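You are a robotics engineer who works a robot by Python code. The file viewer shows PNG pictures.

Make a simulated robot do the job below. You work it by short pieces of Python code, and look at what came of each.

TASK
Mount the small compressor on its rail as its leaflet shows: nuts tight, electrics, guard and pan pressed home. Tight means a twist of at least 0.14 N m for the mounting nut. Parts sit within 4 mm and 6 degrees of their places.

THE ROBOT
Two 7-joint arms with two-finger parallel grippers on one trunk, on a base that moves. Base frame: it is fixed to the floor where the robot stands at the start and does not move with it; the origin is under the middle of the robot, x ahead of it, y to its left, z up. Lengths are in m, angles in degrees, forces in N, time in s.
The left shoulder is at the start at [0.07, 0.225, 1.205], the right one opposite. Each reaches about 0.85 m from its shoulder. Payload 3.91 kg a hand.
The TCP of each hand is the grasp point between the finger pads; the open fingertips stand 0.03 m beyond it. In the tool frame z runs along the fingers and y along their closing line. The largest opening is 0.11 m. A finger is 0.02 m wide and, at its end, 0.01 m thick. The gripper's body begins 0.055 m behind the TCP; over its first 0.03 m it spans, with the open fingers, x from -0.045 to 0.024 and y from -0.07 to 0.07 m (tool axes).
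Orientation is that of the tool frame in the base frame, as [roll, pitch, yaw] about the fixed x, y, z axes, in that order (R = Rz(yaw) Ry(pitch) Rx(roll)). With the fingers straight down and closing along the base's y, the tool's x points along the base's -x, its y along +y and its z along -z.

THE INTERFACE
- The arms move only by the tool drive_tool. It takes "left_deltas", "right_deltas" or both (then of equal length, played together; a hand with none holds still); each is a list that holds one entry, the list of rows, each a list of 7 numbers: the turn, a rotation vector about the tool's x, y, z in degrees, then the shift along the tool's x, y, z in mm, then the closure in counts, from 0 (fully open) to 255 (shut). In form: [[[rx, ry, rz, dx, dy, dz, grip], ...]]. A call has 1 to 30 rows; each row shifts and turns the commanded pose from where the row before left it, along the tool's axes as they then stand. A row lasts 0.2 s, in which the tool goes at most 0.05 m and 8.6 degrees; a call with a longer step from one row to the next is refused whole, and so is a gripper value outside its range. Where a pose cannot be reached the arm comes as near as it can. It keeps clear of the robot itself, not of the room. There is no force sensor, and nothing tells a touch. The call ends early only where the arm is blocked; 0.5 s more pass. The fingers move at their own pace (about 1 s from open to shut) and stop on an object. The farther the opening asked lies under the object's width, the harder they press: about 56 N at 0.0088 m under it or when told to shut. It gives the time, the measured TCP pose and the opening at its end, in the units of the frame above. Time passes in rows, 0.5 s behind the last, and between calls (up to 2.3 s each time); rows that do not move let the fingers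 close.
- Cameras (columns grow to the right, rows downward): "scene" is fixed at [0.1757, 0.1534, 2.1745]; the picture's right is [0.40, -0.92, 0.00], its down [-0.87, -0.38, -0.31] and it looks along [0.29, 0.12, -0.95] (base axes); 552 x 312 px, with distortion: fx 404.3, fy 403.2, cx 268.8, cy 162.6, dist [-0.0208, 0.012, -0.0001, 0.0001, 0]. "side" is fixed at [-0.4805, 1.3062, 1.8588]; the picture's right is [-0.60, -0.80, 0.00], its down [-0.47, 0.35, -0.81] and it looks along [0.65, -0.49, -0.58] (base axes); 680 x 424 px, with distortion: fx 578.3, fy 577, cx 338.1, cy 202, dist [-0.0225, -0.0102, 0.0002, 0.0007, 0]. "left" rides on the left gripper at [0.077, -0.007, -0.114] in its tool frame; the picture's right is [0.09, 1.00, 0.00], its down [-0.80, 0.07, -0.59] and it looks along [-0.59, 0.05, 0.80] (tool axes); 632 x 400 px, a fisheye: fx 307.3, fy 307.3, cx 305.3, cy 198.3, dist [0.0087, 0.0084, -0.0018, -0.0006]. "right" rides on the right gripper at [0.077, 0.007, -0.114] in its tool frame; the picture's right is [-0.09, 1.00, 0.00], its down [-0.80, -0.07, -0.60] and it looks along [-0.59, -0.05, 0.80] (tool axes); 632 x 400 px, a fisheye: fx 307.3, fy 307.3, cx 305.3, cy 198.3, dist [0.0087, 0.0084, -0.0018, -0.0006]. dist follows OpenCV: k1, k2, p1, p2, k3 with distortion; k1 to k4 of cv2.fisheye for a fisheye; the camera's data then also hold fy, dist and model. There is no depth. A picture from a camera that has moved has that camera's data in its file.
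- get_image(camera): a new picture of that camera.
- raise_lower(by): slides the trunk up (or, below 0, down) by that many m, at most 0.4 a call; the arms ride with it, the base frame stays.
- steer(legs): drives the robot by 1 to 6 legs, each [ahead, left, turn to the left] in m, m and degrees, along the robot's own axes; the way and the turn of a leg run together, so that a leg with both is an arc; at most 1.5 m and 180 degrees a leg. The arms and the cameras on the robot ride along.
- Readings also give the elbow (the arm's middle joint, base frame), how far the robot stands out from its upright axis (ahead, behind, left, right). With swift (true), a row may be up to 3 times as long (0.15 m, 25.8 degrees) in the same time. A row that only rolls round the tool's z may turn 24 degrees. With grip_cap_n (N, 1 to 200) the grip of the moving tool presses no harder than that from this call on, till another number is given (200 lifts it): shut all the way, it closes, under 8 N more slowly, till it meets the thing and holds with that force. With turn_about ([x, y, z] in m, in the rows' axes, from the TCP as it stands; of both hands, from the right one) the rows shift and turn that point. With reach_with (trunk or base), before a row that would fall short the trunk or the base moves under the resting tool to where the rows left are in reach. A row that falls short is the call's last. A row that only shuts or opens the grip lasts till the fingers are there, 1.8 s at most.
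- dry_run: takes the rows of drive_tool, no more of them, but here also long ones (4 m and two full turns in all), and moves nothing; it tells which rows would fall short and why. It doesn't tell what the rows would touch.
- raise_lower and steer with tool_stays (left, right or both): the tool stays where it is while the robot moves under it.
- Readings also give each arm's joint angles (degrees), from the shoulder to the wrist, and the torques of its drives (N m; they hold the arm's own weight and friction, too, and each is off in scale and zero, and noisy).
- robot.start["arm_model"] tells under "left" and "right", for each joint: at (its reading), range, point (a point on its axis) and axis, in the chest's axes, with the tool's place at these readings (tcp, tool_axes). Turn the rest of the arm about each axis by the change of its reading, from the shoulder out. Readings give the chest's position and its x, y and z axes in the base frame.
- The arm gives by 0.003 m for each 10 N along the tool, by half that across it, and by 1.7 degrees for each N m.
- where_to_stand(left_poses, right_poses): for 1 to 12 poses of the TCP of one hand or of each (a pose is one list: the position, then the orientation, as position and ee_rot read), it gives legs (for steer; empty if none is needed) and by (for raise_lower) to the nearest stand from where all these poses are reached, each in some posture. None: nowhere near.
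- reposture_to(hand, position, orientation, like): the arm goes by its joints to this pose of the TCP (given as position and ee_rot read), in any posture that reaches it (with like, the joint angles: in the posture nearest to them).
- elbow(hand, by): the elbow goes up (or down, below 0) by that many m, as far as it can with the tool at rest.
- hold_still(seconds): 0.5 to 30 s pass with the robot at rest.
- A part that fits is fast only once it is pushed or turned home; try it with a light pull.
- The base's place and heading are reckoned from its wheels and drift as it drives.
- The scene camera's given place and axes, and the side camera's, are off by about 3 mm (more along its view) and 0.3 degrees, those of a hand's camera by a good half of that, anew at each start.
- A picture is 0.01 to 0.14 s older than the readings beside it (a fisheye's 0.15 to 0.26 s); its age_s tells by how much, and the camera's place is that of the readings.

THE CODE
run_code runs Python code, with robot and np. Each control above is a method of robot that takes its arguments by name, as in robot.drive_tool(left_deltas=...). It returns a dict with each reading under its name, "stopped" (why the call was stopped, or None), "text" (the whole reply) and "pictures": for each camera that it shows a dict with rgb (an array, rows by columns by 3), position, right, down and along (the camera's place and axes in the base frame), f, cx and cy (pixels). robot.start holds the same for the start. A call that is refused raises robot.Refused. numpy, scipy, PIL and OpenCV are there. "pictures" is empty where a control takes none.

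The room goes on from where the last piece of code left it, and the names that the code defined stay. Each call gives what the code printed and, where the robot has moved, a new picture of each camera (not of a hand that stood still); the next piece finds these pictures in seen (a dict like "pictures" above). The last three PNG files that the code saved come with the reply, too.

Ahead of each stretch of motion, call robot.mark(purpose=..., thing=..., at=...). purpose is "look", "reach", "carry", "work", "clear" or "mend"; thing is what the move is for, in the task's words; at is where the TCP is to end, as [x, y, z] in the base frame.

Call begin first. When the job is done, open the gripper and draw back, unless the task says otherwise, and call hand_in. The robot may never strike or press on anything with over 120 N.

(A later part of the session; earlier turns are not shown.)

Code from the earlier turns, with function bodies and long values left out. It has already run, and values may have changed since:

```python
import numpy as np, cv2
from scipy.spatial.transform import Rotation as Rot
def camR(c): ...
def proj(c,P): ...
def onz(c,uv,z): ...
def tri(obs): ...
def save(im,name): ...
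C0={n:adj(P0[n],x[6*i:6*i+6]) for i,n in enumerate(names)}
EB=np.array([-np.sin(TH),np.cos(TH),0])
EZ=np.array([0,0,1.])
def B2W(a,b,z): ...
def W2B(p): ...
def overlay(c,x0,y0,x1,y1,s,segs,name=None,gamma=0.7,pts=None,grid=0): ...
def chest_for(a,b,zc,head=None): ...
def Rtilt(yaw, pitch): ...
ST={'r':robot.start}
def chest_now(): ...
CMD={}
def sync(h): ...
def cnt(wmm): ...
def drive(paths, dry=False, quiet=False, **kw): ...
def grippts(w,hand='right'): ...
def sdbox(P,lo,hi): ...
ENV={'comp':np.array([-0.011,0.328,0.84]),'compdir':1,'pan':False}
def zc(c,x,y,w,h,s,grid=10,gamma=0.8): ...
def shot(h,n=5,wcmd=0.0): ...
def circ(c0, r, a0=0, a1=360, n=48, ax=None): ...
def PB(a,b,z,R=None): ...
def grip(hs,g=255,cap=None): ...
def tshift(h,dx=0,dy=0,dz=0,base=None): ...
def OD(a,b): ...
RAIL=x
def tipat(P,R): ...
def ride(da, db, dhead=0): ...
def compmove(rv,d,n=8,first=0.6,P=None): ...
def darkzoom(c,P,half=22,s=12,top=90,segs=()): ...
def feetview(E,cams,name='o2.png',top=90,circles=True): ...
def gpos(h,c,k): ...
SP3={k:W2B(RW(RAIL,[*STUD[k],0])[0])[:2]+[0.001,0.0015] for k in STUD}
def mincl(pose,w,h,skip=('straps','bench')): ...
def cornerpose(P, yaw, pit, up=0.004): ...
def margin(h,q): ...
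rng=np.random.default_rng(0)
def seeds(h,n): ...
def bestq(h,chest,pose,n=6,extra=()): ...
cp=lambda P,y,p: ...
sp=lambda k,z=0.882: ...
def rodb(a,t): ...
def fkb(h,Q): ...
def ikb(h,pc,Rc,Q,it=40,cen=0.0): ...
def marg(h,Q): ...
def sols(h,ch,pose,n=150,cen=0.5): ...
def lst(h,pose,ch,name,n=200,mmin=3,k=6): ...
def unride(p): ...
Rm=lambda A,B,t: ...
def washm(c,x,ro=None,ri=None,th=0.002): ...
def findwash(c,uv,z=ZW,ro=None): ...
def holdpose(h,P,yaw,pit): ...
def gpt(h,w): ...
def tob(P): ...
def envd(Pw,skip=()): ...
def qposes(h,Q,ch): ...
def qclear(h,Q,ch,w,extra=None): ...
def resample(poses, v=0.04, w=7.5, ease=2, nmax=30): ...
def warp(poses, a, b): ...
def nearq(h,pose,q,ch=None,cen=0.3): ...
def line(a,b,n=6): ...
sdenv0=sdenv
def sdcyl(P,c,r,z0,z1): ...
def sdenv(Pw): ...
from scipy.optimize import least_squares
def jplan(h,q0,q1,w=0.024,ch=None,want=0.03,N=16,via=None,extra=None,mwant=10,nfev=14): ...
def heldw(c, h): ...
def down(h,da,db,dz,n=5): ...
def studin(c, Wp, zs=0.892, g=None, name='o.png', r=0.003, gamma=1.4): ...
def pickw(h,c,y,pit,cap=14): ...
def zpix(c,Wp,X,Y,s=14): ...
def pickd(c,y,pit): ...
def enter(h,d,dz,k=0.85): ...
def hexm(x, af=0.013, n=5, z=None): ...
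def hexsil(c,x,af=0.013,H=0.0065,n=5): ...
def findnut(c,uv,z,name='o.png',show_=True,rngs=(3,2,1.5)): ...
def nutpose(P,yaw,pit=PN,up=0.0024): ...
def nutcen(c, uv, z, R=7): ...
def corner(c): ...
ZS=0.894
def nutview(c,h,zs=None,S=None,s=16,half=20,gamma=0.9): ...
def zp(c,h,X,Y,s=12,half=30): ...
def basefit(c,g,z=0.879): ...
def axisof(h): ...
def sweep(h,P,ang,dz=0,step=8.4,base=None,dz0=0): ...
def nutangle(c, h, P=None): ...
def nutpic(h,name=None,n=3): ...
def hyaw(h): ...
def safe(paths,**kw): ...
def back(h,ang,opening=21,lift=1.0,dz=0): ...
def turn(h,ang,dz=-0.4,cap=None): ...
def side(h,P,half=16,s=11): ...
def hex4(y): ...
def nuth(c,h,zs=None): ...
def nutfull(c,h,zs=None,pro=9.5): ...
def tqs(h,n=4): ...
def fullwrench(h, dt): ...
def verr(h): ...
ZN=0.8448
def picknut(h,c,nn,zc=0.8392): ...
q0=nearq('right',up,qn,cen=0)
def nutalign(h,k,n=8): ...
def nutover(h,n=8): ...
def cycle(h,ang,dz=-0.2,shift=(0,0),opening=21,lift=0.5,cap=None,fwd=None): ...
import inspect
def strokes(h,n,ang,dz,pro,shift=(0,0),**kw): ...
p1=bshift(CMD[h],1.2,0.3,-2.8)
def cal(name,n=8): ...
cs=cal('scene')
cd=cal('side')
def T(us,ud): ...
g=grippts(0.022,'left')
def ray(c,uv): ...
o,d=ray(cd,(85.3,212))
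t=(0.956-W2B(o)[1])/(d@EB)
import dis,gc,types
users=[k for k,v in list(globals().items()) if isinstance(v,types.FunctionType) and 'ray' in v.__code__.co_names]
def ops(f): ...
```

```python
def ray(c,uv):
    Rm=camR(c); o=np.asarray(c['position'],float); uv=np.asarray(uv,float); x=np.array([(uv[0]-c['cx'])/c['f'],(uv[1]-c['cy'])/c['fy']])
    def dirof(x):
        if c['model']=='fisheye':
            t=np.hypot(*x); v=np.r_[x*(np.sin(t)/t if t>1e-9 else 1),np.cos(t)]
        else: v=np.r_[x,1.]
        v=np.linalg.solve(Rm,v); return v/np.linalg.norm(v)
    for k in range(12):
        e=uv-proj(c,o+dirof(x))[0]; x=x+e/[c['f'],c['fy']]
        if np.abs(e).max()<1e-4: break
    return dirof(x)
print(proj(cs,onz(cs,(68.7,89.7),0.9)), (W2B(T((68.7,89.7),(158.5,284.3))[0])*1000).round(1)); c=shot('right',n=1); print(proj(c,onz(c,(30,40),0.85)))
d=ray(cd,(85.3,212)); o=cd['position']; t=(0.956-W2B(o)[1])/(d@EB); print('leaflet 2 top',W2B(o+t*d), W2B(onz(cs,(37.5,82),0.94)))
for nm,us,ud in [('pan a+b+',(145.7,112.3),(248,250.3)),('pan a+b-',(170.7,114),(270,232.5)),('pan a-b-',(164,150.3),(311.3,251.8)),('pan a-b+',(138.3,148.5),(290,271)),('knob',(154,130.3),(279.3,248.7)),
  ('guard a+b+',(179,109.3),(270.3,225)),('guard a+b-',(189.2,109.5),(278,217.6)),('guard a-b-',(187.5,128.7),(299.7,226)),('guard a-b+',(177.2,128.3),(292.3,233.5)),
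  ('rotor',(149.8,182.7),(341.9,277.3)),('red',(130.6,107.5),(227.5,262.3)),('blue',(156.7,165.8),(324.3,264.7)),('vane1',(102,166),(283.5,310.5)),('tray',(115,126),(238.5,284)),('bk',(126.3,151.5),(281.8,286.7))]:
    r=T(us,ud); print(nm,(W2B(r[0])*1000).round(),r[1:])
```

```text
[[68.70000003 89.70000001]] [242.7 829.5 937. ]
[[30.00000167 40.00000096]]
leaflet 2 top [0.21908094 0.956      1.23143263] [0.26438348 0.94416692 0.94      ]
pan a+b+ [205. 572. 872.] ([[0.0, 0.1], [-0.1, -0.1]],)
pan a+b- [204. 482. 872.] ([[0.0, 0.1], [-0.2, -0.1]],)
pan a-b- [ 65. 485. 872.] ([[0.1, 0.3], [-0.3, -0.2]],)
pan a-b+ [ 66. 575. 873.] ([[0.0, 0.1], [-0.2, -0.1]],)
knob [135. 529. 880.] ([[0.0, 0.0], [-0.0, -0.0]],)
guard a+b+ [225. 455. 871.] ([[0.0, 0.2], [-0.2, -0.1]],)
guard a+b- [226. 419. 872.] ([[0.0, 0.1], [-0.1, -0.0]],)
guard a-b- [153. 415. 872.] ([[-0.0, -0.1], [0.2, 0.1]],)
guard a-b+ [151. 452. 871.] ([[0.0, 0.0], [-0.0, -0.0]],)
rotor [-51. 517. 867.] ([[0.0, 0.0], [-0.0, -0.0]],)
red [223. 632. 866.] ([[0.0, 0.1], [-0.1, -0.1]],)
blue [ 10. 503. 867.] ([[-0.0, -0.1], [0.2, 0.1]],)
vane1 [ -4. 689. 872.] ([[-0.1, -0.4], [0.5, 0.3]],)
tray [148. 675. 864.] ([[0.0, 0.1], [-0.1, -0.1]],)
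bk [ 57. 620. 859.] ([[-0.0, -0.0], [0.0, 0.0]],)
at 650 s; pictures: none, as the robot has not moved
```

```python
SC=np.array(RAIL[:3],float)   # scene -> odometry on the left side
def s2o(a,b): c,s=np.cos(SC[2]),np.sin(SC[2]); return np.array([SC[0]+c*a-s*b,SC[1]+s*a+c*b])
def o2s(P):
    c,s=np.cos(SC[2]),np.sin(SC[2]); x=P[:,0]-SC[0]; y=P[:,1]-SC[1]; return np.c_[c*x+s*y,-s*x+c*y,P[:,2]]
print(s2o(.192,.908),OD(.192,.908))
GONE=set()
def sdleft(P):
    S=o2s(P)*1000; bx=lambda lo,hi:sdbox(S,lo,hi); cy=lambda c,r,z:sdcyl(S,np.array(c,float),r,830,z); d={}
    d['bluebox']=np.minimum(bx([171,710,830],[244,830,938]),cy((207,770),14,962))
    d['tabs']=bx([190,655,830],[222,884,843])
    u=np.array([91,0,287.]); L=np.linalg.norm(u); u/=L; nn=np.array([u[2],0,-u[0]]); Q=S-[128,956,944]
    d['stand2']=np.min([bx([126,944,921],[270,1450,941]),bx([139,956,830],[270,976,930]),sdbox(np.c_[Q@nn,Q[:,1],Q@u],[-1,0,0],[6,480,L])],0)
    d['pump']=np.min([bx([-57,814,830],[68,1050,940]),cy((23,888),5,1015),cy((24,929),7,992),cy((22,969),5,1015),cy((23,830),4,955)],0)
    d['knobs']=np.min([cy((124,890),16,863),cy((131,832),16,865),cy((-6,778),16,865),cy((57,620),15,860),cy((-51,517),23,868)],0)
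    d['tray']=bx([28,672,830],[152,797,865]); d['vanes']=np.minimum(bx([-19,540,830],[15,715,850]),bx([-7,560,830],[1,700,873]))
    if 'pan' not in GONE: d['pan0']=np.minimum(bx([65,482,830],[205,575,873]),cy((135,529),11,881))
    if 'guard' not in GONE: d['guard0']=bx([151,415,830],[226,455,872])
    if 'red' not in GONE: d['red0']=cy((223,632),14,866)
    if 'blue' not in GONE: d['blue0']=cy((10,503),19,867)
    return {k:v/1000 for k,v in d.items()}
sdenv1=sdenv
def sdenv(Pw):
    d=sdenv1(Pw); P=tob(Pw)
    for k in('bluebox','stand2','pump'): d.pop(k,None)
    if P[:,1].max()>0.3: d.update(sdleft(P))
    return d
def cl(pose,w,h,skip=('bench',),extra=None):
    g=grippts(w,h)
    if extra is not None: g=dict(g,load=extra)
    best=(9,)
    for k,X in g.items():
        d=sdenv(pose[0]+X@pose[1].T)
        for e,v in d.items():
            if e in skip or (e,k) in skip: continue
            if v.min()<best[0]: best=(v.min(),e,k)
    return best
N4=np.r_[s2o(.193,.910),ZN]; N3=np.r_[s2o(-.056,.629),ZN]; print(N3,N4)
import time; t0=time.time()
yaws=np.arange(0,360,15); print('      ',' '.join('%4d'%y for y in yaws))
for pit in(-50,-45,-40,-35,-30,-25,-20,-15,-10,0,10,15,20,25,30,35,40):
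    print('%4d  '%pit,' '.join('%4d'%(cl(nutpose(N4-[0,0,0.0032],y,pit),0.021,'left',skip=('bench',('tabs','tip')))[0]*1000) for y in yaws))
print(time.time()-t0)
```

```text
[0.1963469  0.89945355] [0.1963469  0.89945355]
[-0.0533535   0.62197434  0.8448    ] [0.1973591  0.90144741 0.8448    ]
          0   15   30   45   60   75   90  105  120  135  150  165  180  195  210  225  240  255  270  285  300  315  330  345
 -50   -141 -137 -123  -99  -67  -27   -9   -9   -9   -9  -10  -12  -15  -12  -10   -9  -24  -36  -34  -34  -67  -99 -123 -137
 -45   -130 -126 -113  -90  -61  -23   -9   -9   -9   -9   -9   -9   -8   -7   -6   -9  -24  -34  -33  -33  -61  -90 -113 -126
 -40   -118 -114 -101  -81  -54  -19   -9   -9   -9   -9   -9   -9   -8   -8    0   -9  -24  -28  -24  -27  -54  -81 -101 -114
 -35   -104 -100  -88  -70  -46  -15   -9   -9   -9   -9   -9   -9   -9   -9   -2   -9  -24  -23  -18  -19  -46  -70  -88 -100
 -30    -89  -85  -74  -59  -37  -11   -9   -9   -9   -9   -9   -9   -9   -9   -5   -8  -20  -17  -11  -13  -37  -59  -74  -85
 -25    -72  -69  -60  -47  -29   -9   -9   -9   -9   -9   -9   -9   -9   -9   -9   -9  -15  -10   -4   -7  -29  -47  -60  -69
 -20    -55  -53  -45  -35  -20   -9   -9   -9   -9   -9   -9   -9   -9   -9   -9   -9   -9   -4    0   -4  -20  -35  -45  -53
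 -15    -38  -36  -30  -22  -14   -9   -9   -9   -9   -9   -9  -10   -9   -9   -9   -9   -3    2    1   -3  -14  -22  -30  -36
 -10    -20  -19  -15  -15  -10   -9   -9   -9   -9  -10  -18  -21  -18  -17  -11   -7   -4    7    3   -3  -10  -15  -15  -19
   0     -9   -9   -9   -9   -9   -9   -9   -9   -9  -25  -37  -42  -39  -38  -30  -15   -9   -3   -1   -4   -9   -9   -9   -9
  10     -9   -9   -9   -9   -9   -8    0   -8  -20  -44  -60  -67  -65  -63  -53  -34   -9   -7   -4   -7   -9   -9   -9   -9
  15     -9   -9   -9   -9   -7   -5   -9   -5  -25  -51  -69  -78  -76  -74  -62  -41  -13   -9   -9   -9   -9   -9   -9   -9
  20    -10  -10   -8   -7   -3   -8  -13   -8  -31  -59  -79  -89  -87  -85  -72  -49  -20   -9   -9   -9   -9   -9   -9  -10
  25    -21  -19  -11   -4   -1  -11  -20  -20  -36  -67  -88  -99  -98  -95  -81  -57  -29   -9   -8   -9   -9   -8  -14  -22
  30    -27  -25  -17   -7   -7  -15  -33  -24  -41  -73  -96 -108 -107 -104  -89  -63  -37  -11   -9   -9   -9   -9  -24  -28
  35    -38  -35  -21   -9  -14  -16  -36  -26  -46  -79 -103 -115 -115 -112  -96  -70  -46  -15   -9   -9   -9  -18  -29  -39
  40    -44  -44  -21   -9  -20  -15  -35  -28  -54  -84 -109 -122 -122 -118 -102  -81  -54  -19   -9   -9   -9  -23  -40  -44
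23.805984020233154
at 650 s; pictures: none, as the robot has not moved
```

```python
src=inspect.getsource(sdleft).replace("[-1,0,0],[6,480,L]","[-1,0,0],[200,480,L]"); exec(src)
GP={}
def clf(pose,w,h,skip=('bench',),extra=None,top=1):
    k=(h,round(w,3))
    if k not in GP:
        g=grippts(w,h); GP[k]=(np.concatenate(list(g.values())),np.concatenate([[n]*len(v) for n,v in g.items()]))
    X,N=GP[k]
    if extra is not None: X=np.vstack([X,extra]); N=np.r_[N,['load']*len(extra)]
    W=pose[0]+X@pose[1].T; P=tob(W); d=sdleft(P) if P[:,1].min()>0.45 else sdenv(W); d['wall']=s2o(0.266,P[:,1].mean())[0]-P[:,0]; out=[]
    for e,v in d.items():
        if e in skip: continue
        i=v.argmin(); out.append((round(v[i]*1000,1),e,str(N[i])))
    out.sort(); return out[0][0] if top==1 else out[:top]
res=[]
for y in np.arange(0,360,7.5):
    for pit in np.arange(-50,51,5):
        res.append((clf(nutpose(N4-[0,0,0.0032],y,pit),0.021,'left',skip=('tabs',)),y,pit))
res.sort(reverse=True)
for d,y,pit in res[:16]: print(y,pit,clf(nutpose(N4-[0,0,0.0032],y,pit),0.021,'left',skip=(),top=4))
```

```text
90.0 10 [(np.float64(0.1), 'bluebox', 'cam'), (np.float64(0.9), 'stand2', 'body'), (np.float64(17.9), 'wall', 'wrist'), (np.float64(18.6), 'tabs', 'tip')]
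210.0 -40 [(np.float64(-0.7), 'pump', 'body'), (np.float64(1.7), 'stand2', 'body'), (np.float64(4.0), 'bluebox', 'body'), (np.float64(6.2), 'tabs', 'tip')]
210.0 -35 [(np.float64(-2.0), 'stand2', 'body'), (np.float64(3.9), 'bluebox', 'body'), (np.float64(5.4), 'pump', 'body'), (np.float64(6.4), 'tabs', 'tip')]
60.0 25 [(np.float64(-2.0), 'bluebox', 'body'), (np.float64(-1.5), 'stand2', 'body'), (np.float64(11.7), 'tabs', 'tip'), (np.float64(20.0), 'wall', 'body')]
67.5 25 [(np.float64(-2.2), 'bluebox', 'cam'), (np.float64(2.6), 'stand2', 'body'), (np.float64(13.6), 'tabs', 'tip'), (np.float64(18.3), 'wall', 'body')]
217.5 -30 [(np.float64(-2.3), 'bluebox', 'body'), (np.float64(-0.3), 'stand2', 'body'), (np.float64(7.4), 'tabs', 'tip'), (np.float64(13.5), 'pump', 'body')]
52.5 25 [(np.float64(-2.5), 'stand2', 'body'), (np.float64(-2.2), 'bluebox', 'body'), (np.float64(10.1), 'tabs', 'tip'), (np.float64(22.7), 'wall', 'body')]
217.5 -35 [(np.float64(-2.9), 'bluebox', 'body'), (np.float64(4.2), 'stand2', 'body'), (np.float64(7.2), 'tabs', 'tip'), (np.float64(7.4), 'pump', 'body')]
217.5 -40 [(np.float64(-3.0), 'bluebox', 'body'), (np.float64(1.8), 'pump', 'body'), (np.float64(6.8), 'tabs', 'tip'), (np.float64(8.7), 'stand2', 'body')]
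217.5 -45 [(np.float64(-3.1), 'pump', 'body'), (np.float64(-2.6), 'bluebox', 'body'), (np.float64(6.4), 'tabs', 'tip'), (np.float64(9.4), 'knobs', 'carr')]
67.5 20 [(np.float64(-3.1), 'stand2', 'body'), (np.float64(-0.1), 'bluebox', 'cam'), (np.float64(13.7), 'tabs', 'tip'), (np.float64(15.4), 'wall', 'body')]
60.0 20 [(np.float64(-3.5), 'stand2', 'body'), (np.float64(5.5), 'bluebox', 'body'), (np.float64(11.8), 'tabs', 'tip'), (np.float64(16.2), 'wall', 'body')]
277.5 -25 [(np.float64(-4.2), 'bluebox', 'body'), (np.float64(-4.2), 'stand2', 'cam'), (np.float64(7.0), 'wall', 'wrist'), (np.float64(20.0), 'tabs', 'tip')]
270.0 -25 [(np.float64(-4.2), 'bluebox', 'body'), (np.float64(-3.2), 'stand2', 'cam'), (np.float64(17.7), 'wall', 'wrist'), (np.float64(20.2), 'tabs', 'tip')]
217.5 -25 [(np.float64(-4.8), 'stand2', 'body'), (np.float64(-2.9), 'bluebox', 'body'), (np.float64(7.3), 'tabs', 'tip'), (np.float64(21.3), 'pump', 'body')]
202.5 -40 [(np.float64(-4.8), 'stand2', 'body'), (np.float64(-1.0), 'pump', 'body'), (np.float64(5.7), 'tabs', 'tip'), (np.float64(11.2), 'bluebox', 'body')]
at 650 s; pictures: none, as the robot has not moved
```

```python
h='left'
BLp=np.r_[SP3['BL'],0.884]; FLp=np.r_[SP3['FL'],0.884]
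def sweepm(h,ch,poses,n=80):
    # best joint margin kept along a list of poses
    Q,m,el=sols(h,ch,poses[len(poses)//2],n,cen=0.5)
    if not len(Q): return -99,None
    best=np.array(m,float); Qm=Q.copy(); ends=[]
    for part in (poses[len(poses)//2+1:],poses[:len(poses)//2][::-1]):
        Qc=Qm.copy()
        for p in part:
            Qn,e,er,P=ikb(h,ch[1].T@(p[0]-ch[0]),ch[1].T@p[1],Qc,it=14,cen=0.3); best=np.minimum(best,np.where((e<1e-3)&(er<.3),marg(h,Qn),-99)); Qc=Qn
        ends.append(Qc)
    i=best.argmax(); return best[i],(ends[1][i].round(),Qm[i].round(),ends[0][i].round())
K={'BL':[nutpose(BLp,y,-54) for y in(87,101,115,130,144)],'FL':[nutpose(FLp,y,-48) for y in(70,90,110,130,150,170,190)],
   'N4a':[nutpose(N4,90,8)],'N4b':[nutpose(N4,215,-37)],'sock':[tipat(B2W(-0.093,-0.03,0.92),Rtilt(180,-25))],'sock0':[tipat(B2W(-0.093,-0.03,0.92),Rtilt(0,15))],
   'red':[tipat(B2W(0.227,0.623,0.85),Rtilt(180,-30))],'pan':[tipat(B2W(0,-0.008,1.03),Rtilt(90,0))]}
for b in(0.2,0.28,0.36,0.44,0.52):
    for zc_ in(1.2,1.32,1.44):
        ch=chest_for(-0.375,b,zc_); print(b,zc_,' '.join('%s %3d'%(k,sweepm(h,ch,v,50)[0]) for k,v in K.items()))
```

```text
0.2 1.2 BL  24 FL -99 N4a -99 N4b  19 sock -99 sock0 -99 red  37 pan -99
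0.2 1.32 BL  40 FL   8 N4a -99 N4b   5 sock   7 sock0   6 red  31 pan -99
0.2 1.44 BL  25 FL  12 N4a -99 N4b -99 sock   7 sock0   6 red  17 pan -99
0.28 1.2 BL  35 FL -99 N4a   9 N4b  30 sock -99 sock0 -99 red  36 pan -99
0.28 1.32 BL  34 FL   8 N4a -99 N4b  21 sock -99 sock0 -99 red  36 pan -99
0.28 1.44 BL  18 FL -99 N4a -99 N4b -99 sock -99 sock0 -99 red  22 pan -99
0.36 1.2 BL  21 FL -99 N4a  17 N4b  38 sock -99 sock0 -99 red  30 pan -99
0.36 1.32 BL  18 FL -99 N4a  10 N4b  30 sock -99 sock0 -99 red  38 pan -99
0.36 1.44 BL   6 FL -99 N4a -99 N4b  13 sock -99 sock0 -99 red  24 pan -99
0.44 1.2 BL   5 FL -99 N4a  21 N4b  42 sock -99 sock0 -99 red  27 pan -99
0.44 1.32 BL   2 FL -99 N4a  20 N4b  36 sock -99 sock0 -99 red  38 pan -99
0.44 1.44 BL -99 FL -99 N4a -99 N4b  21 sock -99 sock0 -99 red  24 pan -99
0.52 1.2 BL -99 FL -99 N4a  13 N4b  38 sock -99 sock0 -99 red  30 pan -99
0.52 1.32 BL -99 FL -99 N4a  24 N4b  40 sock -99 sock0 -99 red  36 pan -99
0.52 1.44 BL -99 FL -99 N4a   7 N4b  25 sock -99 sock0 -99 red  22 pan -99
at 650 s; pictures: none, as the robot has not moved
```

```python
def boxpts(lo,hi,st=0.012):
    lo=np.array(lo);hi=np.array(hi); ax=[np.linspace(l,h_,max(2,int(np.ceil((h_-l)/st))+1)) for l,h_ in zip(lo,hi)]
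    G=np.stack(np.meshgrid(*ax,indexing='ij'),-1).reshape(-1,3); on=((G==lo)|(G==hi)).sum(1); return G[on>=1]
g0=grippts(0.021,'left'); FIX=np.vstack([boxpts([-.045,-.054,-.105],[.024,.054,-.055],0.008),g0['cam'],g0['wrist']]); FN=np.r_[['body']*(len(FIX)-194),['cam']*82,['wrist']*112]
F0=np.vstack([g0['tip'],g0['finger'],g0['carr']]); F0N=np.r_[['tip']*156,['finger']*168,['carr']*184]
def n4pose(x,N=None):
    N=N4 if N is None else N
    yaw,pit,rol,dx,dy=x; R=Rtilt(yaw,pit)@Rot.from_euler('x',rol,degrees=True).as_matrix(); w=2*(abs(dy)+10.5)/1000
    p,_=nutpose(N-[0,0,0.0032],yaw,pit); P=B2W(*(N-[0,0,0.0032])); p=P+R@Rtilt(yaw,pit).T@(p-P)
    ex=R[:,0]*[1,1,0]; ex/=np.linalg.norm(ex); ey=R[:,1]*[1,1,0]; ey/=np.linalg.norm(ey); p=p+ex*dx/1000+ey*dy/1000+EZ*abs(np.sin(np.radians(rol)))*(w/2+0.010)
    return (p,R),w,W2B(P+ey*dy/1000)
def n4cl(x,det=False):
    pose,w,Pe=n4pose(x); F=F0.copy(); F[:,1]+=np.sign(F[:,1])*(w-0.021)/2; X=np.vstack([FIX,F]); N=np.r_[FN,F0N]
    P=tob(pose[0]+X@pose[1].T); d=sdleft(P); d['wall']=s2o(0.266,0.9)[0]-P[:,0]; d['tabs']=np.minimum(d['tabs'],sdleft(Pe[None]-[0,0,0.002])['tabs'][0]-0.008)+0.006
    out=sorted((round(float(v.min())*1000,1),e,str(N[v.argmin()])) for e,v in d.items() if e in('bluebox','stand2','pump','knobs','wall','tabs','tray'))
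    return out[:4] if det else out[0][0]
from scipy.optimize import minimize
def opt(x0,dymax,rolmax=5):
    x=np.array(x0,float); best=n4cl(x); lo=np.array([-999,-55,-rolmax,-4,-dymax]); hi=-lo; s=np.array([6,4,2,2,5.])
    for k in range(260):
        y=np.clip(x+rng.normal(size=5)*s*(1 if k<120 else 0.4),lo,hi); v=n4cl(y)
        if v>best: best,x=v,y
    return x
for dym in(0,20):
  for x0 in([90,10,0,0,0],[212,-37,0,0,0],[60,24,0,0,0],[275,-25,0,0,0],[190,-35,0,0,0],[30,30,0,0,0]):
    x=opt(x0,dym); print(dym,x.round(1),n4cl(x,True))
```

```text
0 [89.5 10.3 -3.4 -0.2  0. ] [(0.8, 'stand2', 'body'), (1.0, 'bluebox', 'cam'), (5.3, 'wall', 'wrist'), (24.0, 'tabs', 'body')]
0 [211.4 -38.5   0.4   1.3   0. ] [(1.8, 'bluebox', 'body'), (2.1, 'stand2', 'body'), (2.7, 'pump', 'body'), (13.0, 'tabs', 'tip')]
0 [61.1 23.6 -3.1 -3.7  0. ] [(1.3, 'bluebox', 'cam'), (1.4, 'stand2', 'body'), (12.6, 'wall', 'body'), (21.2, 'tabs', 'tip')]
0 [271.8 -24.8  -4.4  -1.5   0. ] [(-3.1, 'bluebox', 'body'), (-2.2, 'stand2', 'cam'), (23.3, 'wall', 'body'), (24.0, 'tabs', 'body')]
0 [203.5 -40.1   4.6   1.8   0. ] [(2.4, 'pump', 'body'), (2.5, 'bluebox', 'body'), (3.0, 'stand2', 'body'), (12.6, 'tabs', 'tip')]
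0 [62.  18.7 -5.   4.   0. ] [(2.0, 'bluebox', 'body'), (2.1, 'stand2', 'body'), (9.9, 'wall', 'body'), (15.2, 'tabs', 'tip')]
20 [89.8  9.1  0.7  1.1  4. ] [(1.2, 'bluebox', 'cam'), (1.4, 'stand2', 'body'), (18.9, 'knobs', 'finger'), (22.9, 'tabs', 'tip')]
20 [211.3 -37.7   0.8   0.3  -0.8] [(1.9, 'bluebox', 'body'), (1.9, 'stand2', 'body'), (2.6, 'pump', 'body'), (12.6, 'tabs', 'tip')]
20 [76.6 29.3  5.  -2.  20. ] [(7.0, 'knobs', 'finger'), (7.9, 'bluebox', 'body'), (8.1, 'stand2', 'body'), (26.1, 'tabs', 'tip')]
20 [271.9 -26.6  -1.9   4.    4.2] [(-3.4, 'bluebox', 'body'), (-2.9, 'stand2', 'cam'), (15.3, 'wall', 'body'), (24.1, 'tabs', 'body')]
20 [203.9 -41.4   0.4   2.9   6.3] [(2.6, 'pump', 'body'), (2.7, 'stand2', 'body'), (2.9, 'bluebox', 'body'), (3.0, 'tabs', 'tip')]
20 [66.2 23.2 -5.   3.6 20. ] [(5.5, 'stand2', 'body'), (5.6, 'bluebox', 'body'), (12.4, 'knobs', 'finger'), (16.8, 'tabs', 'tip')]
at 650 s; pictures: none, as the robot has not moved
```

```python
print('shelf unit leg',W2B(onz(cd,(515,200),0)),W2B(onz(cd,(632,238),0)))
K={'N3':[nutpose(N3,150,-52)],'BL':[nutpose(BLp,y,-54) for y in(87,101,115,130,144)],'FL':[nutpose(FLp,y,-48) for y in(60,80,100,120,140,160,180)],
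   'N4c':[n4pose([76.6,29.3,3,-2,20])[0]],'N4b':[nutpose(N4,208,-38)],'sock':[tipat(B2W(-0.093,-0.03,0.92),Rtilt(180,-25))],'sock0':[tipat(B2W(-0.093,-0.03,0.92),Rtilt(0,15))],
   'red':[tipat(B2W(0.227,0.623,0.85),Rtilt(180,-30))],'guard':[tipat(B2W(0.19,0.427,0.85),Rtilt(90,-25))],'pan90':[tipat(B2W(0,-0.008,1.03),Rtilt(90,-20))],'pan180':[tipat(B2W(0,-0.008,1.03),Rtilt(180,-20))],'pan135':[tipat(B2W(0,-0.008,1.03),Rtilt(135,-20))]}
for b in(0.08,0.14,0.2,0.26):
    for zc_ in(1.2,1.28,1.36,1.44):
        ch=chest_for(-0.375,b,zc_); print(b,zc_,' '.join('%s %3d'%(k,sweepm('left',ch,v,50)[0]) for k,v in K.items()))
```

```text
shelf unit leg [-0.01684048 -1.29875776  0.        ] [-0.62865104 -1.31028102 -0.        ]
0.08 1.2 N3  36 BL  12 FL -99 N4c -99 N4b -99 sock -99 sock0   5 red  29 guard  14 pan90  26 pan180  18 pan135  23
0.08 1.28 N3  37 BL  22 FL -99 N4c -99 N4b -99 sock   5 sock0   2 red  25 guard  16 pan90  29 pan180  15 pan135  24
0.08 1.36 N3  29 BL  32 FL -99 N4c -99 N4b -99 sock  17 sock0  15 red  16 guard  12 pan90  30 pan180  12 pan135  26
0.08 1.44 N3  17 BL  30 FL  10 N4c -99 N4b -99 sock  29 sock0  28 red -99 guard -99 pan90  28 pan180  17 pan135  23
0.14 1.2 N3  32 BL  17 FL   3 N4c  -2 N4b   7 sock -99 sock0 -99 red  34 guard  20 pan90  29 pan180   8 pan135  23
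0.14 1.28 N3  45 BL  27 FL   5 N4c -99 N4b -99 sock   5 sock0   4 red  30 guard  20 pan90  28 pan180   4 pan135  21
0.14 1.36 N3  36 BL  37 FL -99 N4c -99 N4b -99 sock  17 sock0  16 red  22 guard  19 pan90  27 pan180   6 pan135  20
0.14 1.44 N3  26 BL  28 FL   7 N4c -99 N4b -99 sock  19 sock0  18 red  10 guard   3 pan90  27 pan180  17 pan135  21
0.2 1.2 N3  26 BL  24 FL   2 N4c  16 N4b  19 sock -99 sock0 -99 red  39 guard  27 pan90  18 pan180 -99 pan135  11
0.2 1.28 N3  38 BL  34 FL  10 N4c   7 N4b  13 sock   6 sock0   4 red  35 guard  25 pan90  17 pan180 -99 pan135  10
0.2 1.36 N3  43 BL  36 FL  14 N4c -99 N4b -99 sock   8 sock0   6 red  27 guard  20 pan90  17 pan180   5 pan135  10
0.2 1.44 N3  33 BL  25 FL  12 N4c -99 N4b -99 sock   7 sock0   6 red  17 guard   8 pan90  17 pan180   8 pan135  13
0.26 1.2 N3  18 BL  32 FL   3 N4c  25 N4b  29 sock -99 sock0 -99 red  34 guard  30 pan90   6 pan180 -99 pan135   0
0.26 1.28 N3  29 BL  39 FL  12 N4c  19 N4b  23 sock -99 sock0 -99 red  38 guard  29 pan90   6 pan180 -99 pan135 -99
0.26 1.36 N3  44 BL  32 FL  13 N4c   6 N4b  12 sock -99 sock0 -99 red  31 guard  21 pan90   5 pan180 -99 pan135 -99
0.26 1.44 N3  38 BL  21 FL   9 N4c -99 N4b -99 sock -99 sock0 -99 red  21 guard  11 pan90   5 pan180 -99 pan135   3
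at 650 s; pictures: none, as the robot has not moved
```

```python
h='right'
park=PB(-0.21,-0.565,1.11,Rtilt(262,-68)); lst(h,park,chest_now(),'park')
robot.mark(purpose='clear',thing='mounting nut',at=park[0].round(4).tolist())
grip([h],cnt(24)); sync(h)
p1=tshift(CMD[h],0,0,-36) if len(inspect.signature(tshift).parameters)>2 else None
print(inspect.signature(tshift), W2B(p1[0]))
q0=nearq(h,p1,ST['r']['right_joint angles'],cen=0); print(q0.round())
```

```text
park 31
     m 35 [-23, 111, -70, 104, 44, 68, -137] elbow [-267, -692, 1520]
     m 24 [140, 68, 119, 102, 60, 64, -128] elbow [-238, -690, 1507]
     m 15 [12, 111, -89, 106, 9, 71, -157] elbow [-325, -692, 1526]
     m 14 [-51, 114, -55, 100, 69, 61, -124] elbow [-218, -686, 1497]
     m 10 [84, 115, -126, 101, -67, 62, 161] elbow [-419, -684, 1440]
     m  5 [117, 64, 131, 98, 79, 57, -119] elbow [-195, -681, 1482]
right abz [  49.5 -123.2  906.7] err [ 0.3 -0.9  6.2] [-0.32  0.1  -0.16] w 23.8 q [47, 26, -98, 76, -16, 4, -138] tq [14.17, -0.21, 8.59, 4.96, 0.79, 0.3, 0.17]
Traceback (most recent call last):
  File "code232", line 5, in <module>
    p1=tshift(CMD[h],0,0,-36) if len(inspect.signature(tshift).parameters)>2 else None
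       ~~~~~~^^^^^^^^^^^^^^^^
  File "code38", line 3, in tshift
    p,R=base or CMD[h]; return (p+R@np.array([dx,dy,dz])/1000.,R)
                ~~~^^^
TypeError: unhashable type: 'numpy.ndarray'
at 651 s; pictures: scene, right, side
```

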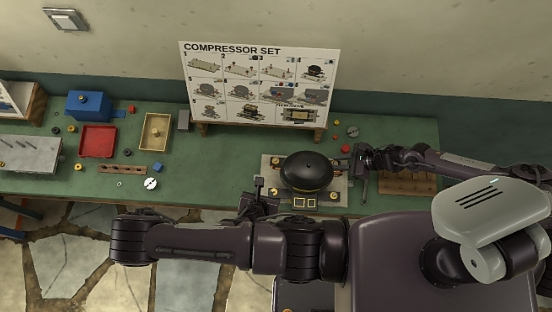

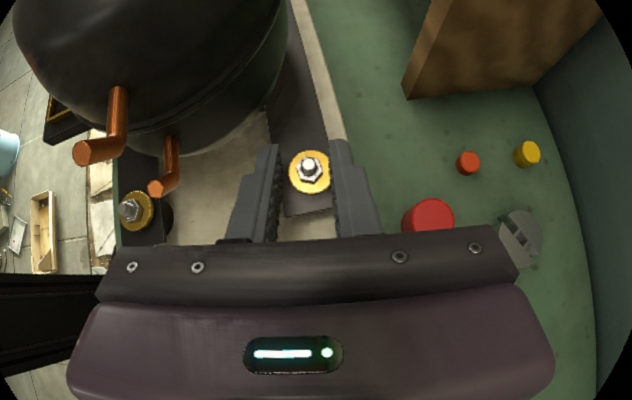

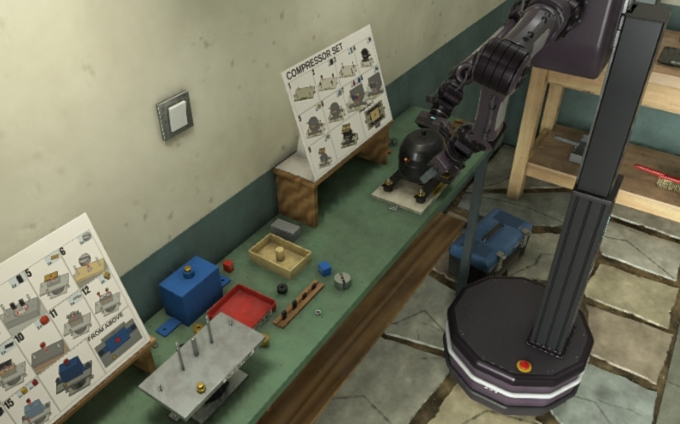

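```python
def tsh(p,dx,dy,dz): return (p[0]+p[1]@np.array([dx,dy,dz])/1000.,p[1])
p1=tsh(CMD[h],0,0,-40); q0=nearq(h,p1,ST['r']['right_joint angles'],cen=0); print(q0.round())
park=PB(-0.21,-0.565,1.10,Rtilt(258,-66)); q1=nearq(h,park,[0,100,-80,104,20,68,-145]); print(q1.round())
Q,ps=jplan(h,q0,q1,0.024)
def fixends(ps,a,b):
    # lay the planned path on the commanded ends
    n=len(ps); out=[]; da=a[0]-ps[0][0]; db=b[0]-ps[-1][0]; ra=Rot.from_matrix(a[1]@ps[0][1].T).as_rotvec(); rb=Rot.from_matrix(b[1]@ps[-1][1].T).as_rotvec()
    for i,(p,R) in enumerate(ps):
        u=i/(n-1); out.append((p+da*(1-u)+db*u,Rot.from_rotvec(ra*(1-u)+rb*u).as_matrix()@R))
    return out
path=resample(line(CMD[h],p1)+fixends(ps,p1,park)[1:],v=0.042); print(len(path)); 
for p in path[::2]: print((W2B(p[0])*1000).round(),clf(p,0.024,h,top=2))
print(drive({h:(path,cnt(24))},dry=True)['text'])
```

```text
[  49.   33.  -97.   84.  -18.    3. -137.]
[ -22.  110.  -72.  105.   45.   63. -136.]
plan cost 1.04 clear mid 59 mm, margin 25, length 513 mm
16
[  48. -133.  915.] [(np.float64(15.8), 'tubes', 'finger'), (np.float64(17.5), 'straps', 'tip')]
[  26. -185.  943.] [(np.float64(28.8), 'tubes', 'tip'), (np.float64(61.5), 'shell', 'tip')]
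[ -13. -250.  967.] [(np.float64(83.8), 'board', 'tip'), (np.float64(95.1), 'tubes', 'tip')]
[ -51. -314.  992.] [(np.float64(107.7), 'board', 'tip'), (np.float64(165.6), 'tubes', 'tip')]
[ -90. -378. 1018.] [(np.float64(134.2), 'board', 'body'), (np.float64(239.4), 'tubes', 'tip')]
[-131. -441. 1043.] [(np.float64(172.8), 'board', 'tip'), (np.float64(311.6), 'plate', 'tip')]
[-171. -503. 1070.] [(np.float64(216.0), 'board', 'tip'), (np.float64(386.3), 'plate', 'tip')]
[-204. -555. 1095.] [(np.float64(263.5), 'board', 'tip'), (np.float64(421.3), 'wall', 'body')]
dry: every row is in reach
every row is in reach
at 651 s; pictures: scene, side
```

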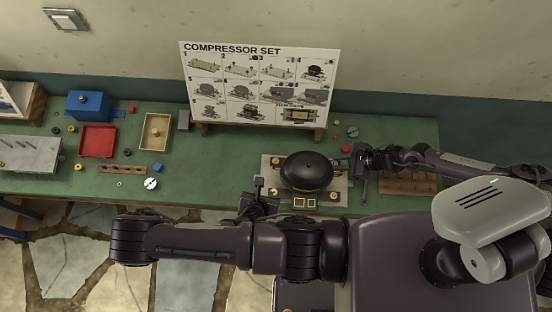

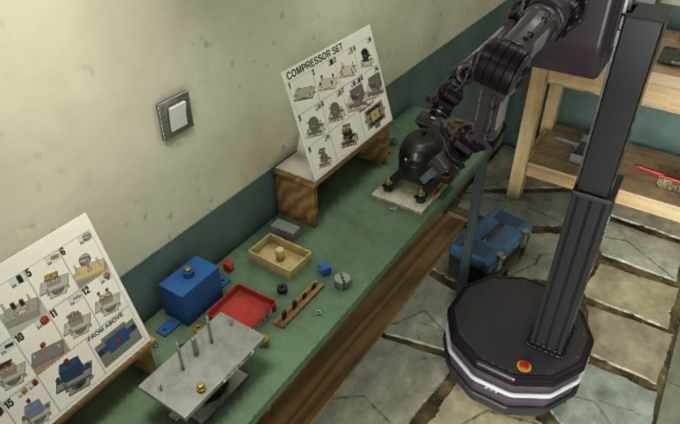

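```python
drive({h:(path,cnt(24))}); ENV['nostud']=None
cL0=shot('left'); cR0=shot('right')
robot.mark(purpose='reach',thing='mounting nut',at=(CMD['left'][0]+EB*0.376).round(4).tolist())
r=ride(-0.004,0.376); print(r['text'])
```

```text
right abz [-206.4 -565.4 1097.7] err [ 3.6 -0.4 -2.3] [ 0.13  0.1  -0.06] w 24.1 q [22, 110, -97, 107, 6, 67, -157] tq [0.46, 10.78, 3.31, 0.79, 0.5, 0.73, 0.08]
clock: 657.9
left_position: [0.3111, 0.636, 0.9862]
left_ee_rot: [179.9, -34.8, 9.9]
left_width: 0.032
left_joint angles: [21.3, 89.1, -98.0, 126.6, 24.3, -28.9, -112.5]
left_joint torques: [2.74, 9.43, 3.11, 4.5, 0.94, 0.04, -0.05]
left_elbow: [0.0415, 0.7748, 1.42]
right_position: [0.4406, -0.0505, 1.0974]
right_ee_rot: [180.0, -66.5, 98.0]
right_width: 0.0241
right_joint angles: [21.7, 110.0, -97.3, 106.8, 6.0, 66.9, -157.3]
right_joint torques: [0.09, 11.29, 3.65, 0.72, 0.44, 0.84, 0.1]
right_elbow: [0.3552, -0.2152, 1.5185]
trunk travel left (down, up): [-0.937, 0.003]
robot x, y, heading: [0.1503, 0.2539, 19.9]
stands out: [0.31, 0.265, 0.588, 0.607]
chest position: [0.1515, 0.2505, 1.4423]
chest axes: [[0.9409, 0.3387, -0.0012], [-0.3386, 0.9409, 0.0026], [0.002, -0.002, 1.0]]
at 658 s; pictures: scene, right, left, side
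```

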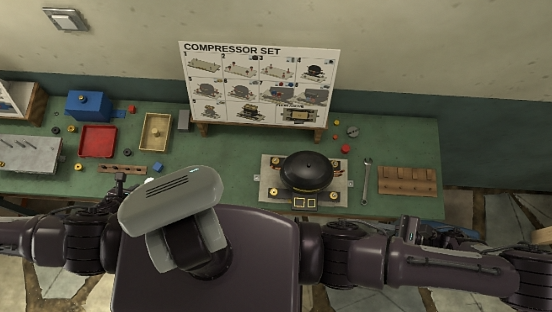

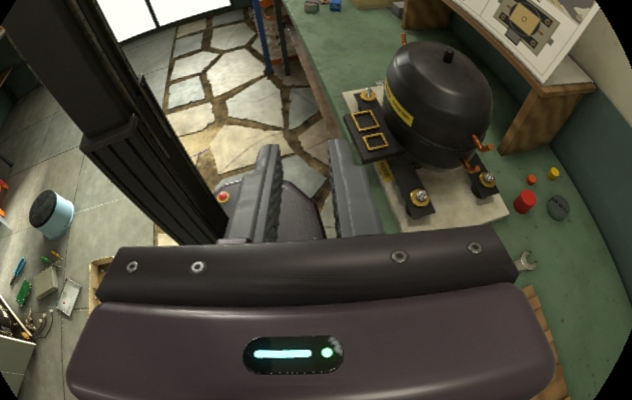

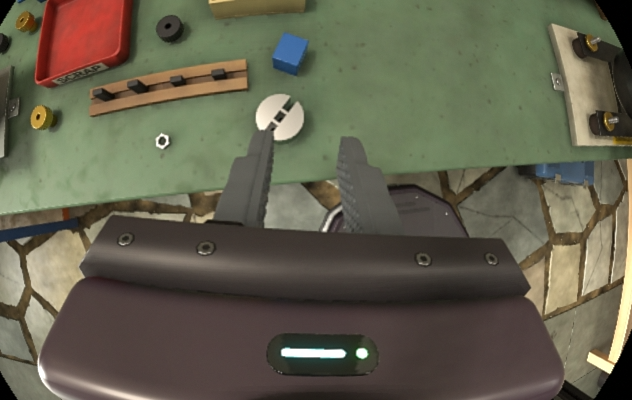

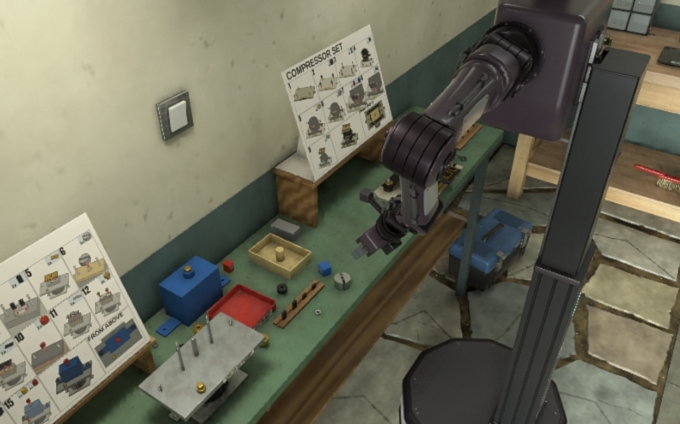

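```python
cL=shot('left',n=8); cR=shot('right',n=8)
uv=nutcen(cL,(162.5,141),ZN,4); nn,yy=findnut(cL,uv,ZN,name='a.png'); print(nn,N3)
sg=[(circ(B2W(*SP3[k],ZS),0.003),(0,255,255)) for k in SP3]+[(circ(B2W(*SP3[k],0.879),0.012),(0,255,0)) for k in SP3]+[(circ(B2W(0.0005,-0.008,0.8675+0.161),0.0057),(255,0,0))]
overlay(cR,330,30,530,230,8,sg,'b.png'); overlay(cL,540,10,632,160,8,sg,'c.png')
```

```text
hole [-42.62 622.97   3.95] hex [-42.73 622.95] flat az -29.4 (ring -29.8) af 13.26
[ -0.04261954   0.62296966   0.8448     -29.3931164 ] [-0.0533535   0.62197434  0.8448    ]
at 658 s; pictures: a.png, b.png, c.png
```

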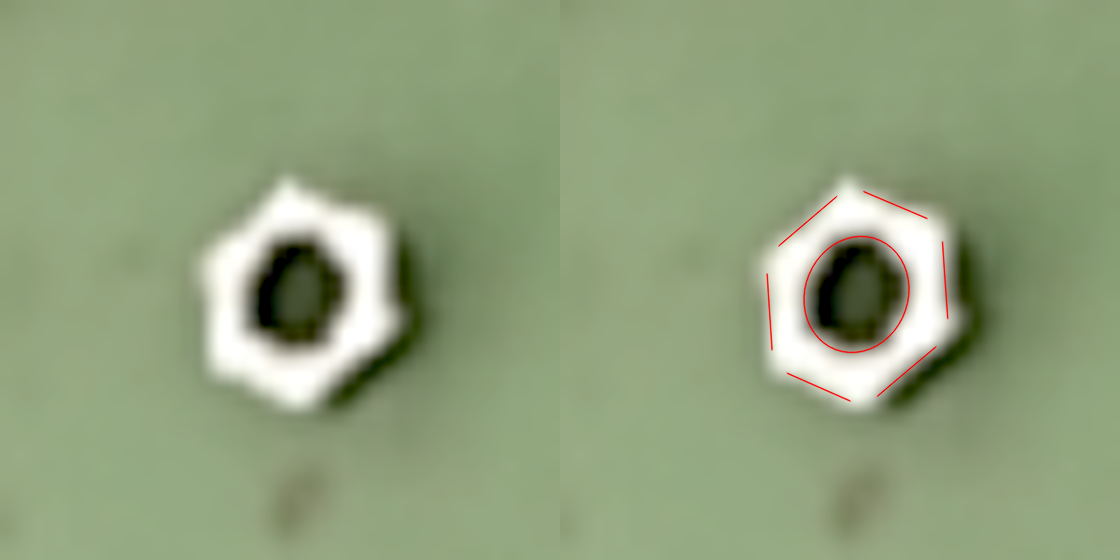

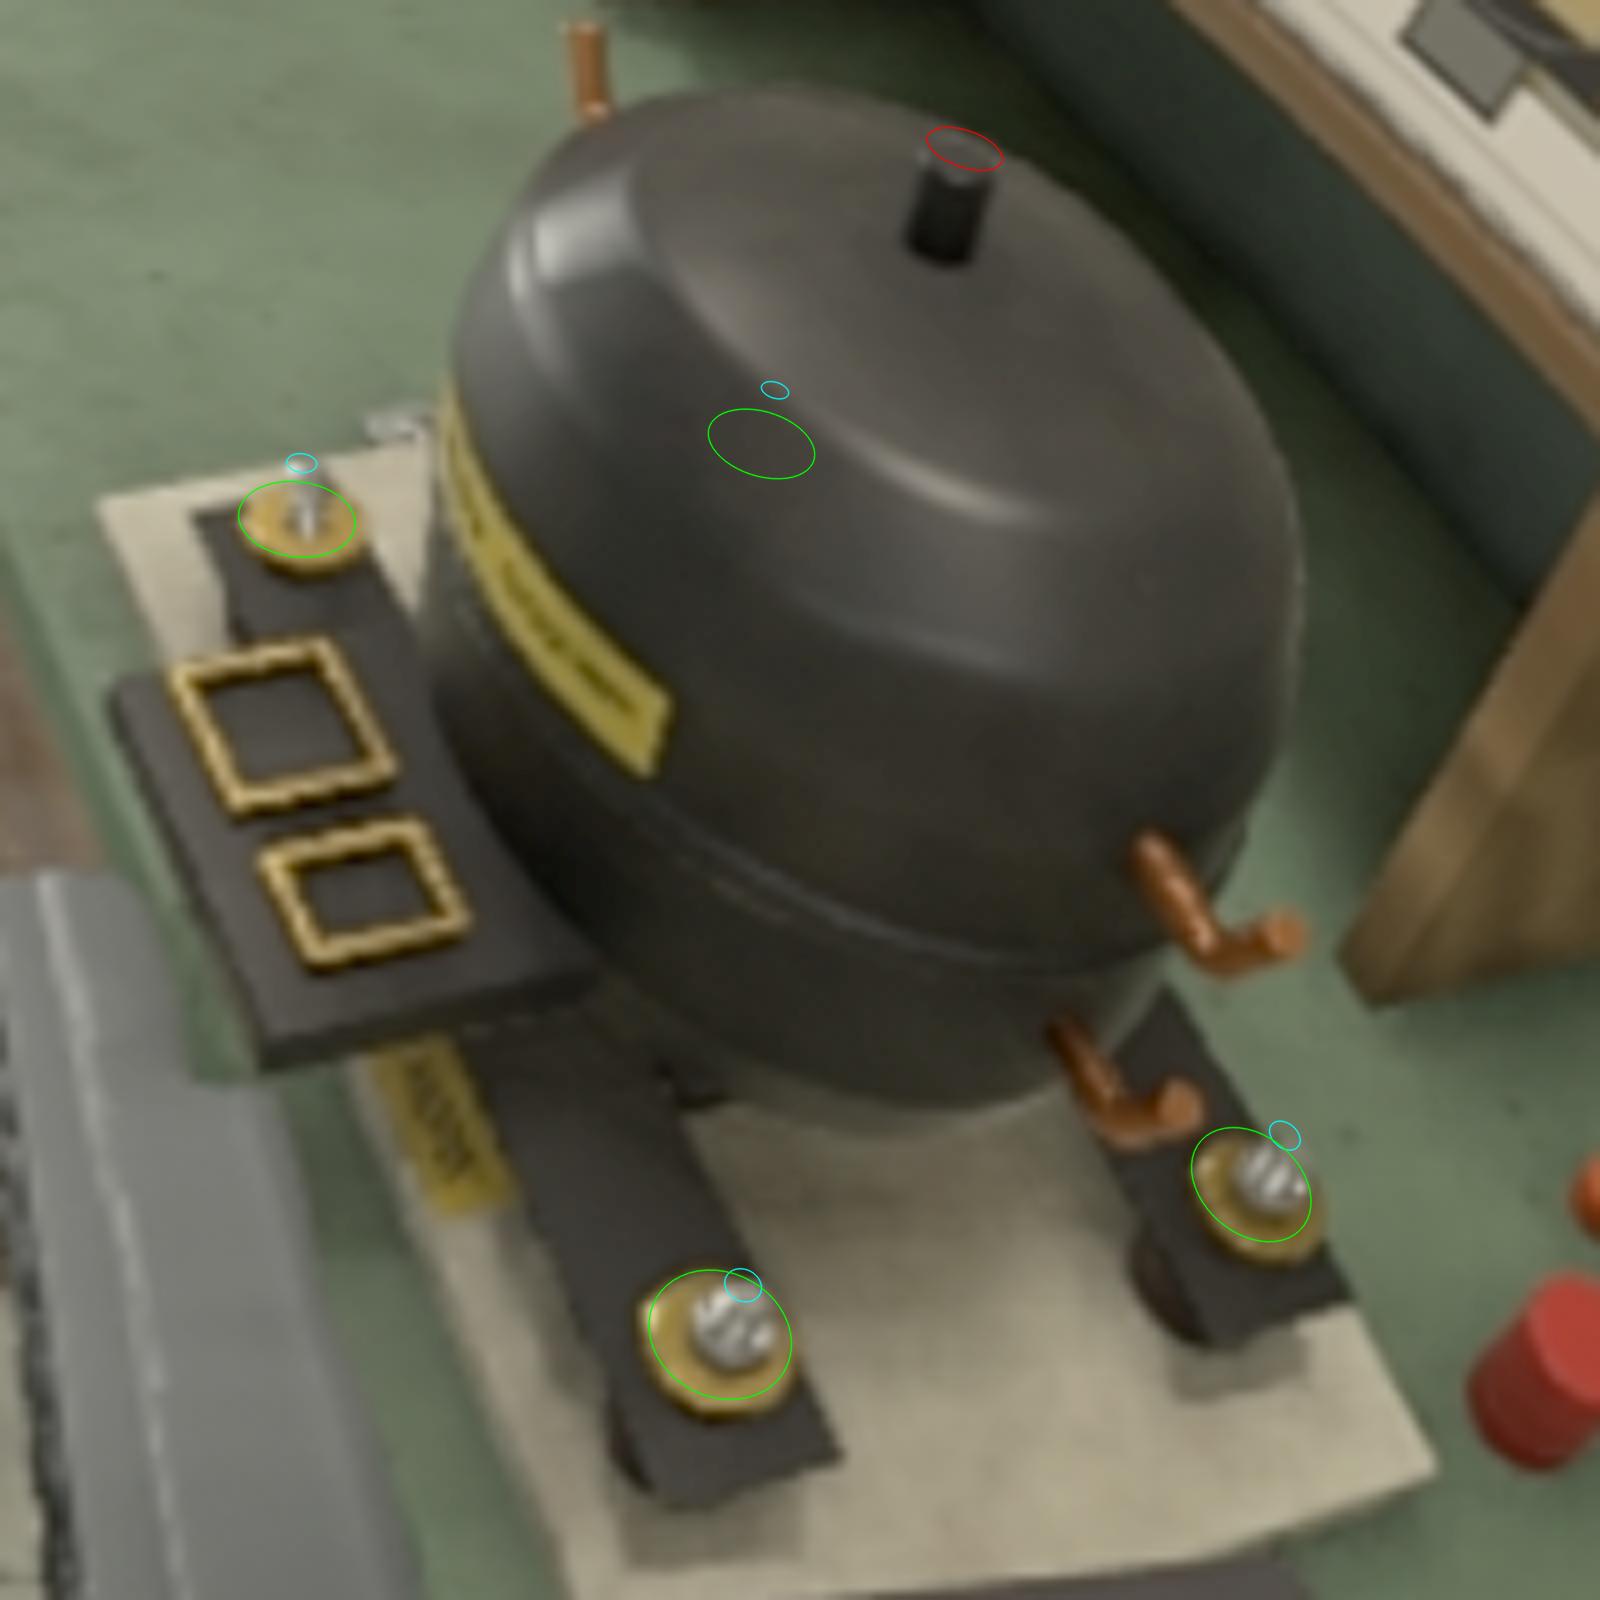

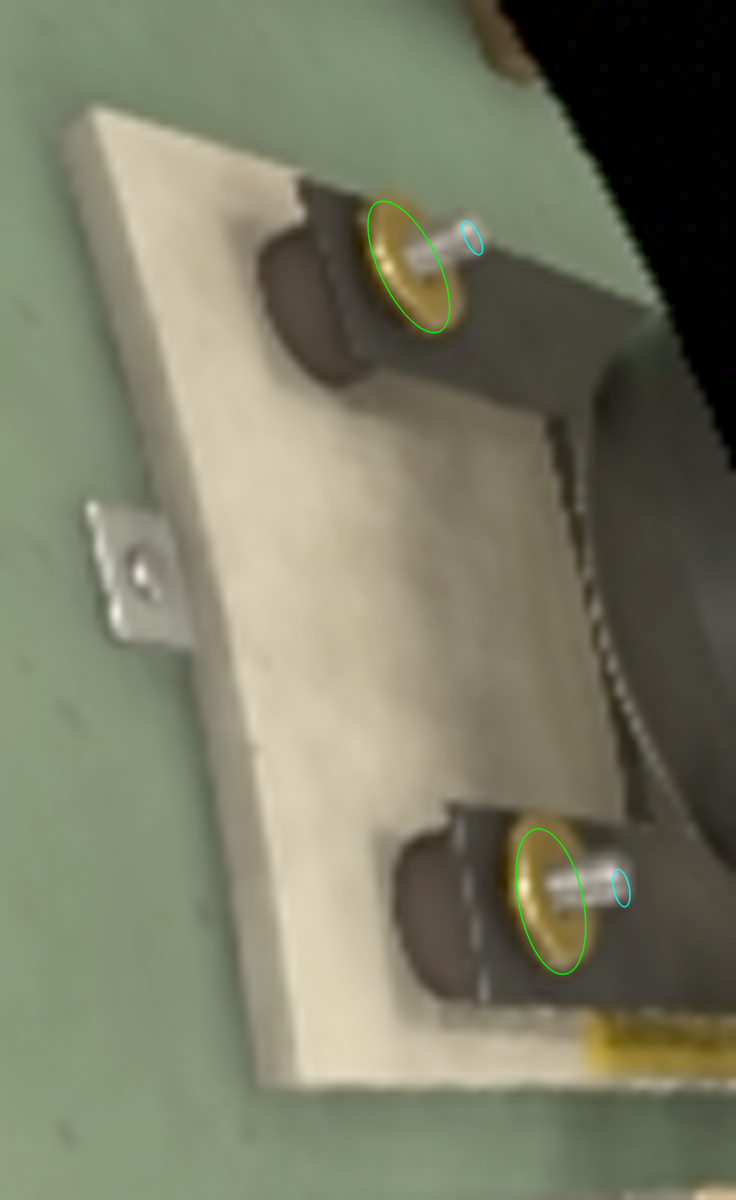

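```python
save(zc(cL,0,0,330,165,5,grid=10),'a.png')
pts=[((-56,629),nn[:2]*1000)]
for s_,uv,z in [((-51,517),(280,116.3),0.867),((57,620),(168.3,26.5),0.859)]:
    pts.append((s_,W2B(onz(cL,uv,z))[:2]*1000))
for k,uv in [('FL',(540+618/8,10+868/8)),('BL',(540+470/8,10+230/8))]:
    p=W2B(onz(cL,uv,ZS))[:2]; s_=o2s(np.array([[*SP3[k],0]]))[0,:2]*1000; pts.append((s_,p*1000)); print(k,p*1000,np.array(SP3[k])*1000)
A=np.array([p[0] for p in pts],float)/1000; B=np.array([p[1] for p in pts])/1000
f=lambda x:(np.c_[x[0]+np.cos(x[2])*A[:,0]-np.sin(x[2])*A[:,1],x[1]+np.sin(x[2])*A[:,0]+np.cos(x[2])*A[:,1]]-B).ravel()*1000
r=least_squares(f,SC); print(r.x,r.fun.round(1))
```

```text
FL [-51.95707702  93.31843473] [-54.58634288  94.47811088]
BL [56.32641139 92.7108465 ] [55.41160302 93.80587819]
[-0.00104143 -0.00839081 -0.02209042] [-0.5 -1.3 -0.1  0.4  0.6  0.8 -0.8  1.   0.9 -0.9]
at 658 s; pictures: a.png
```

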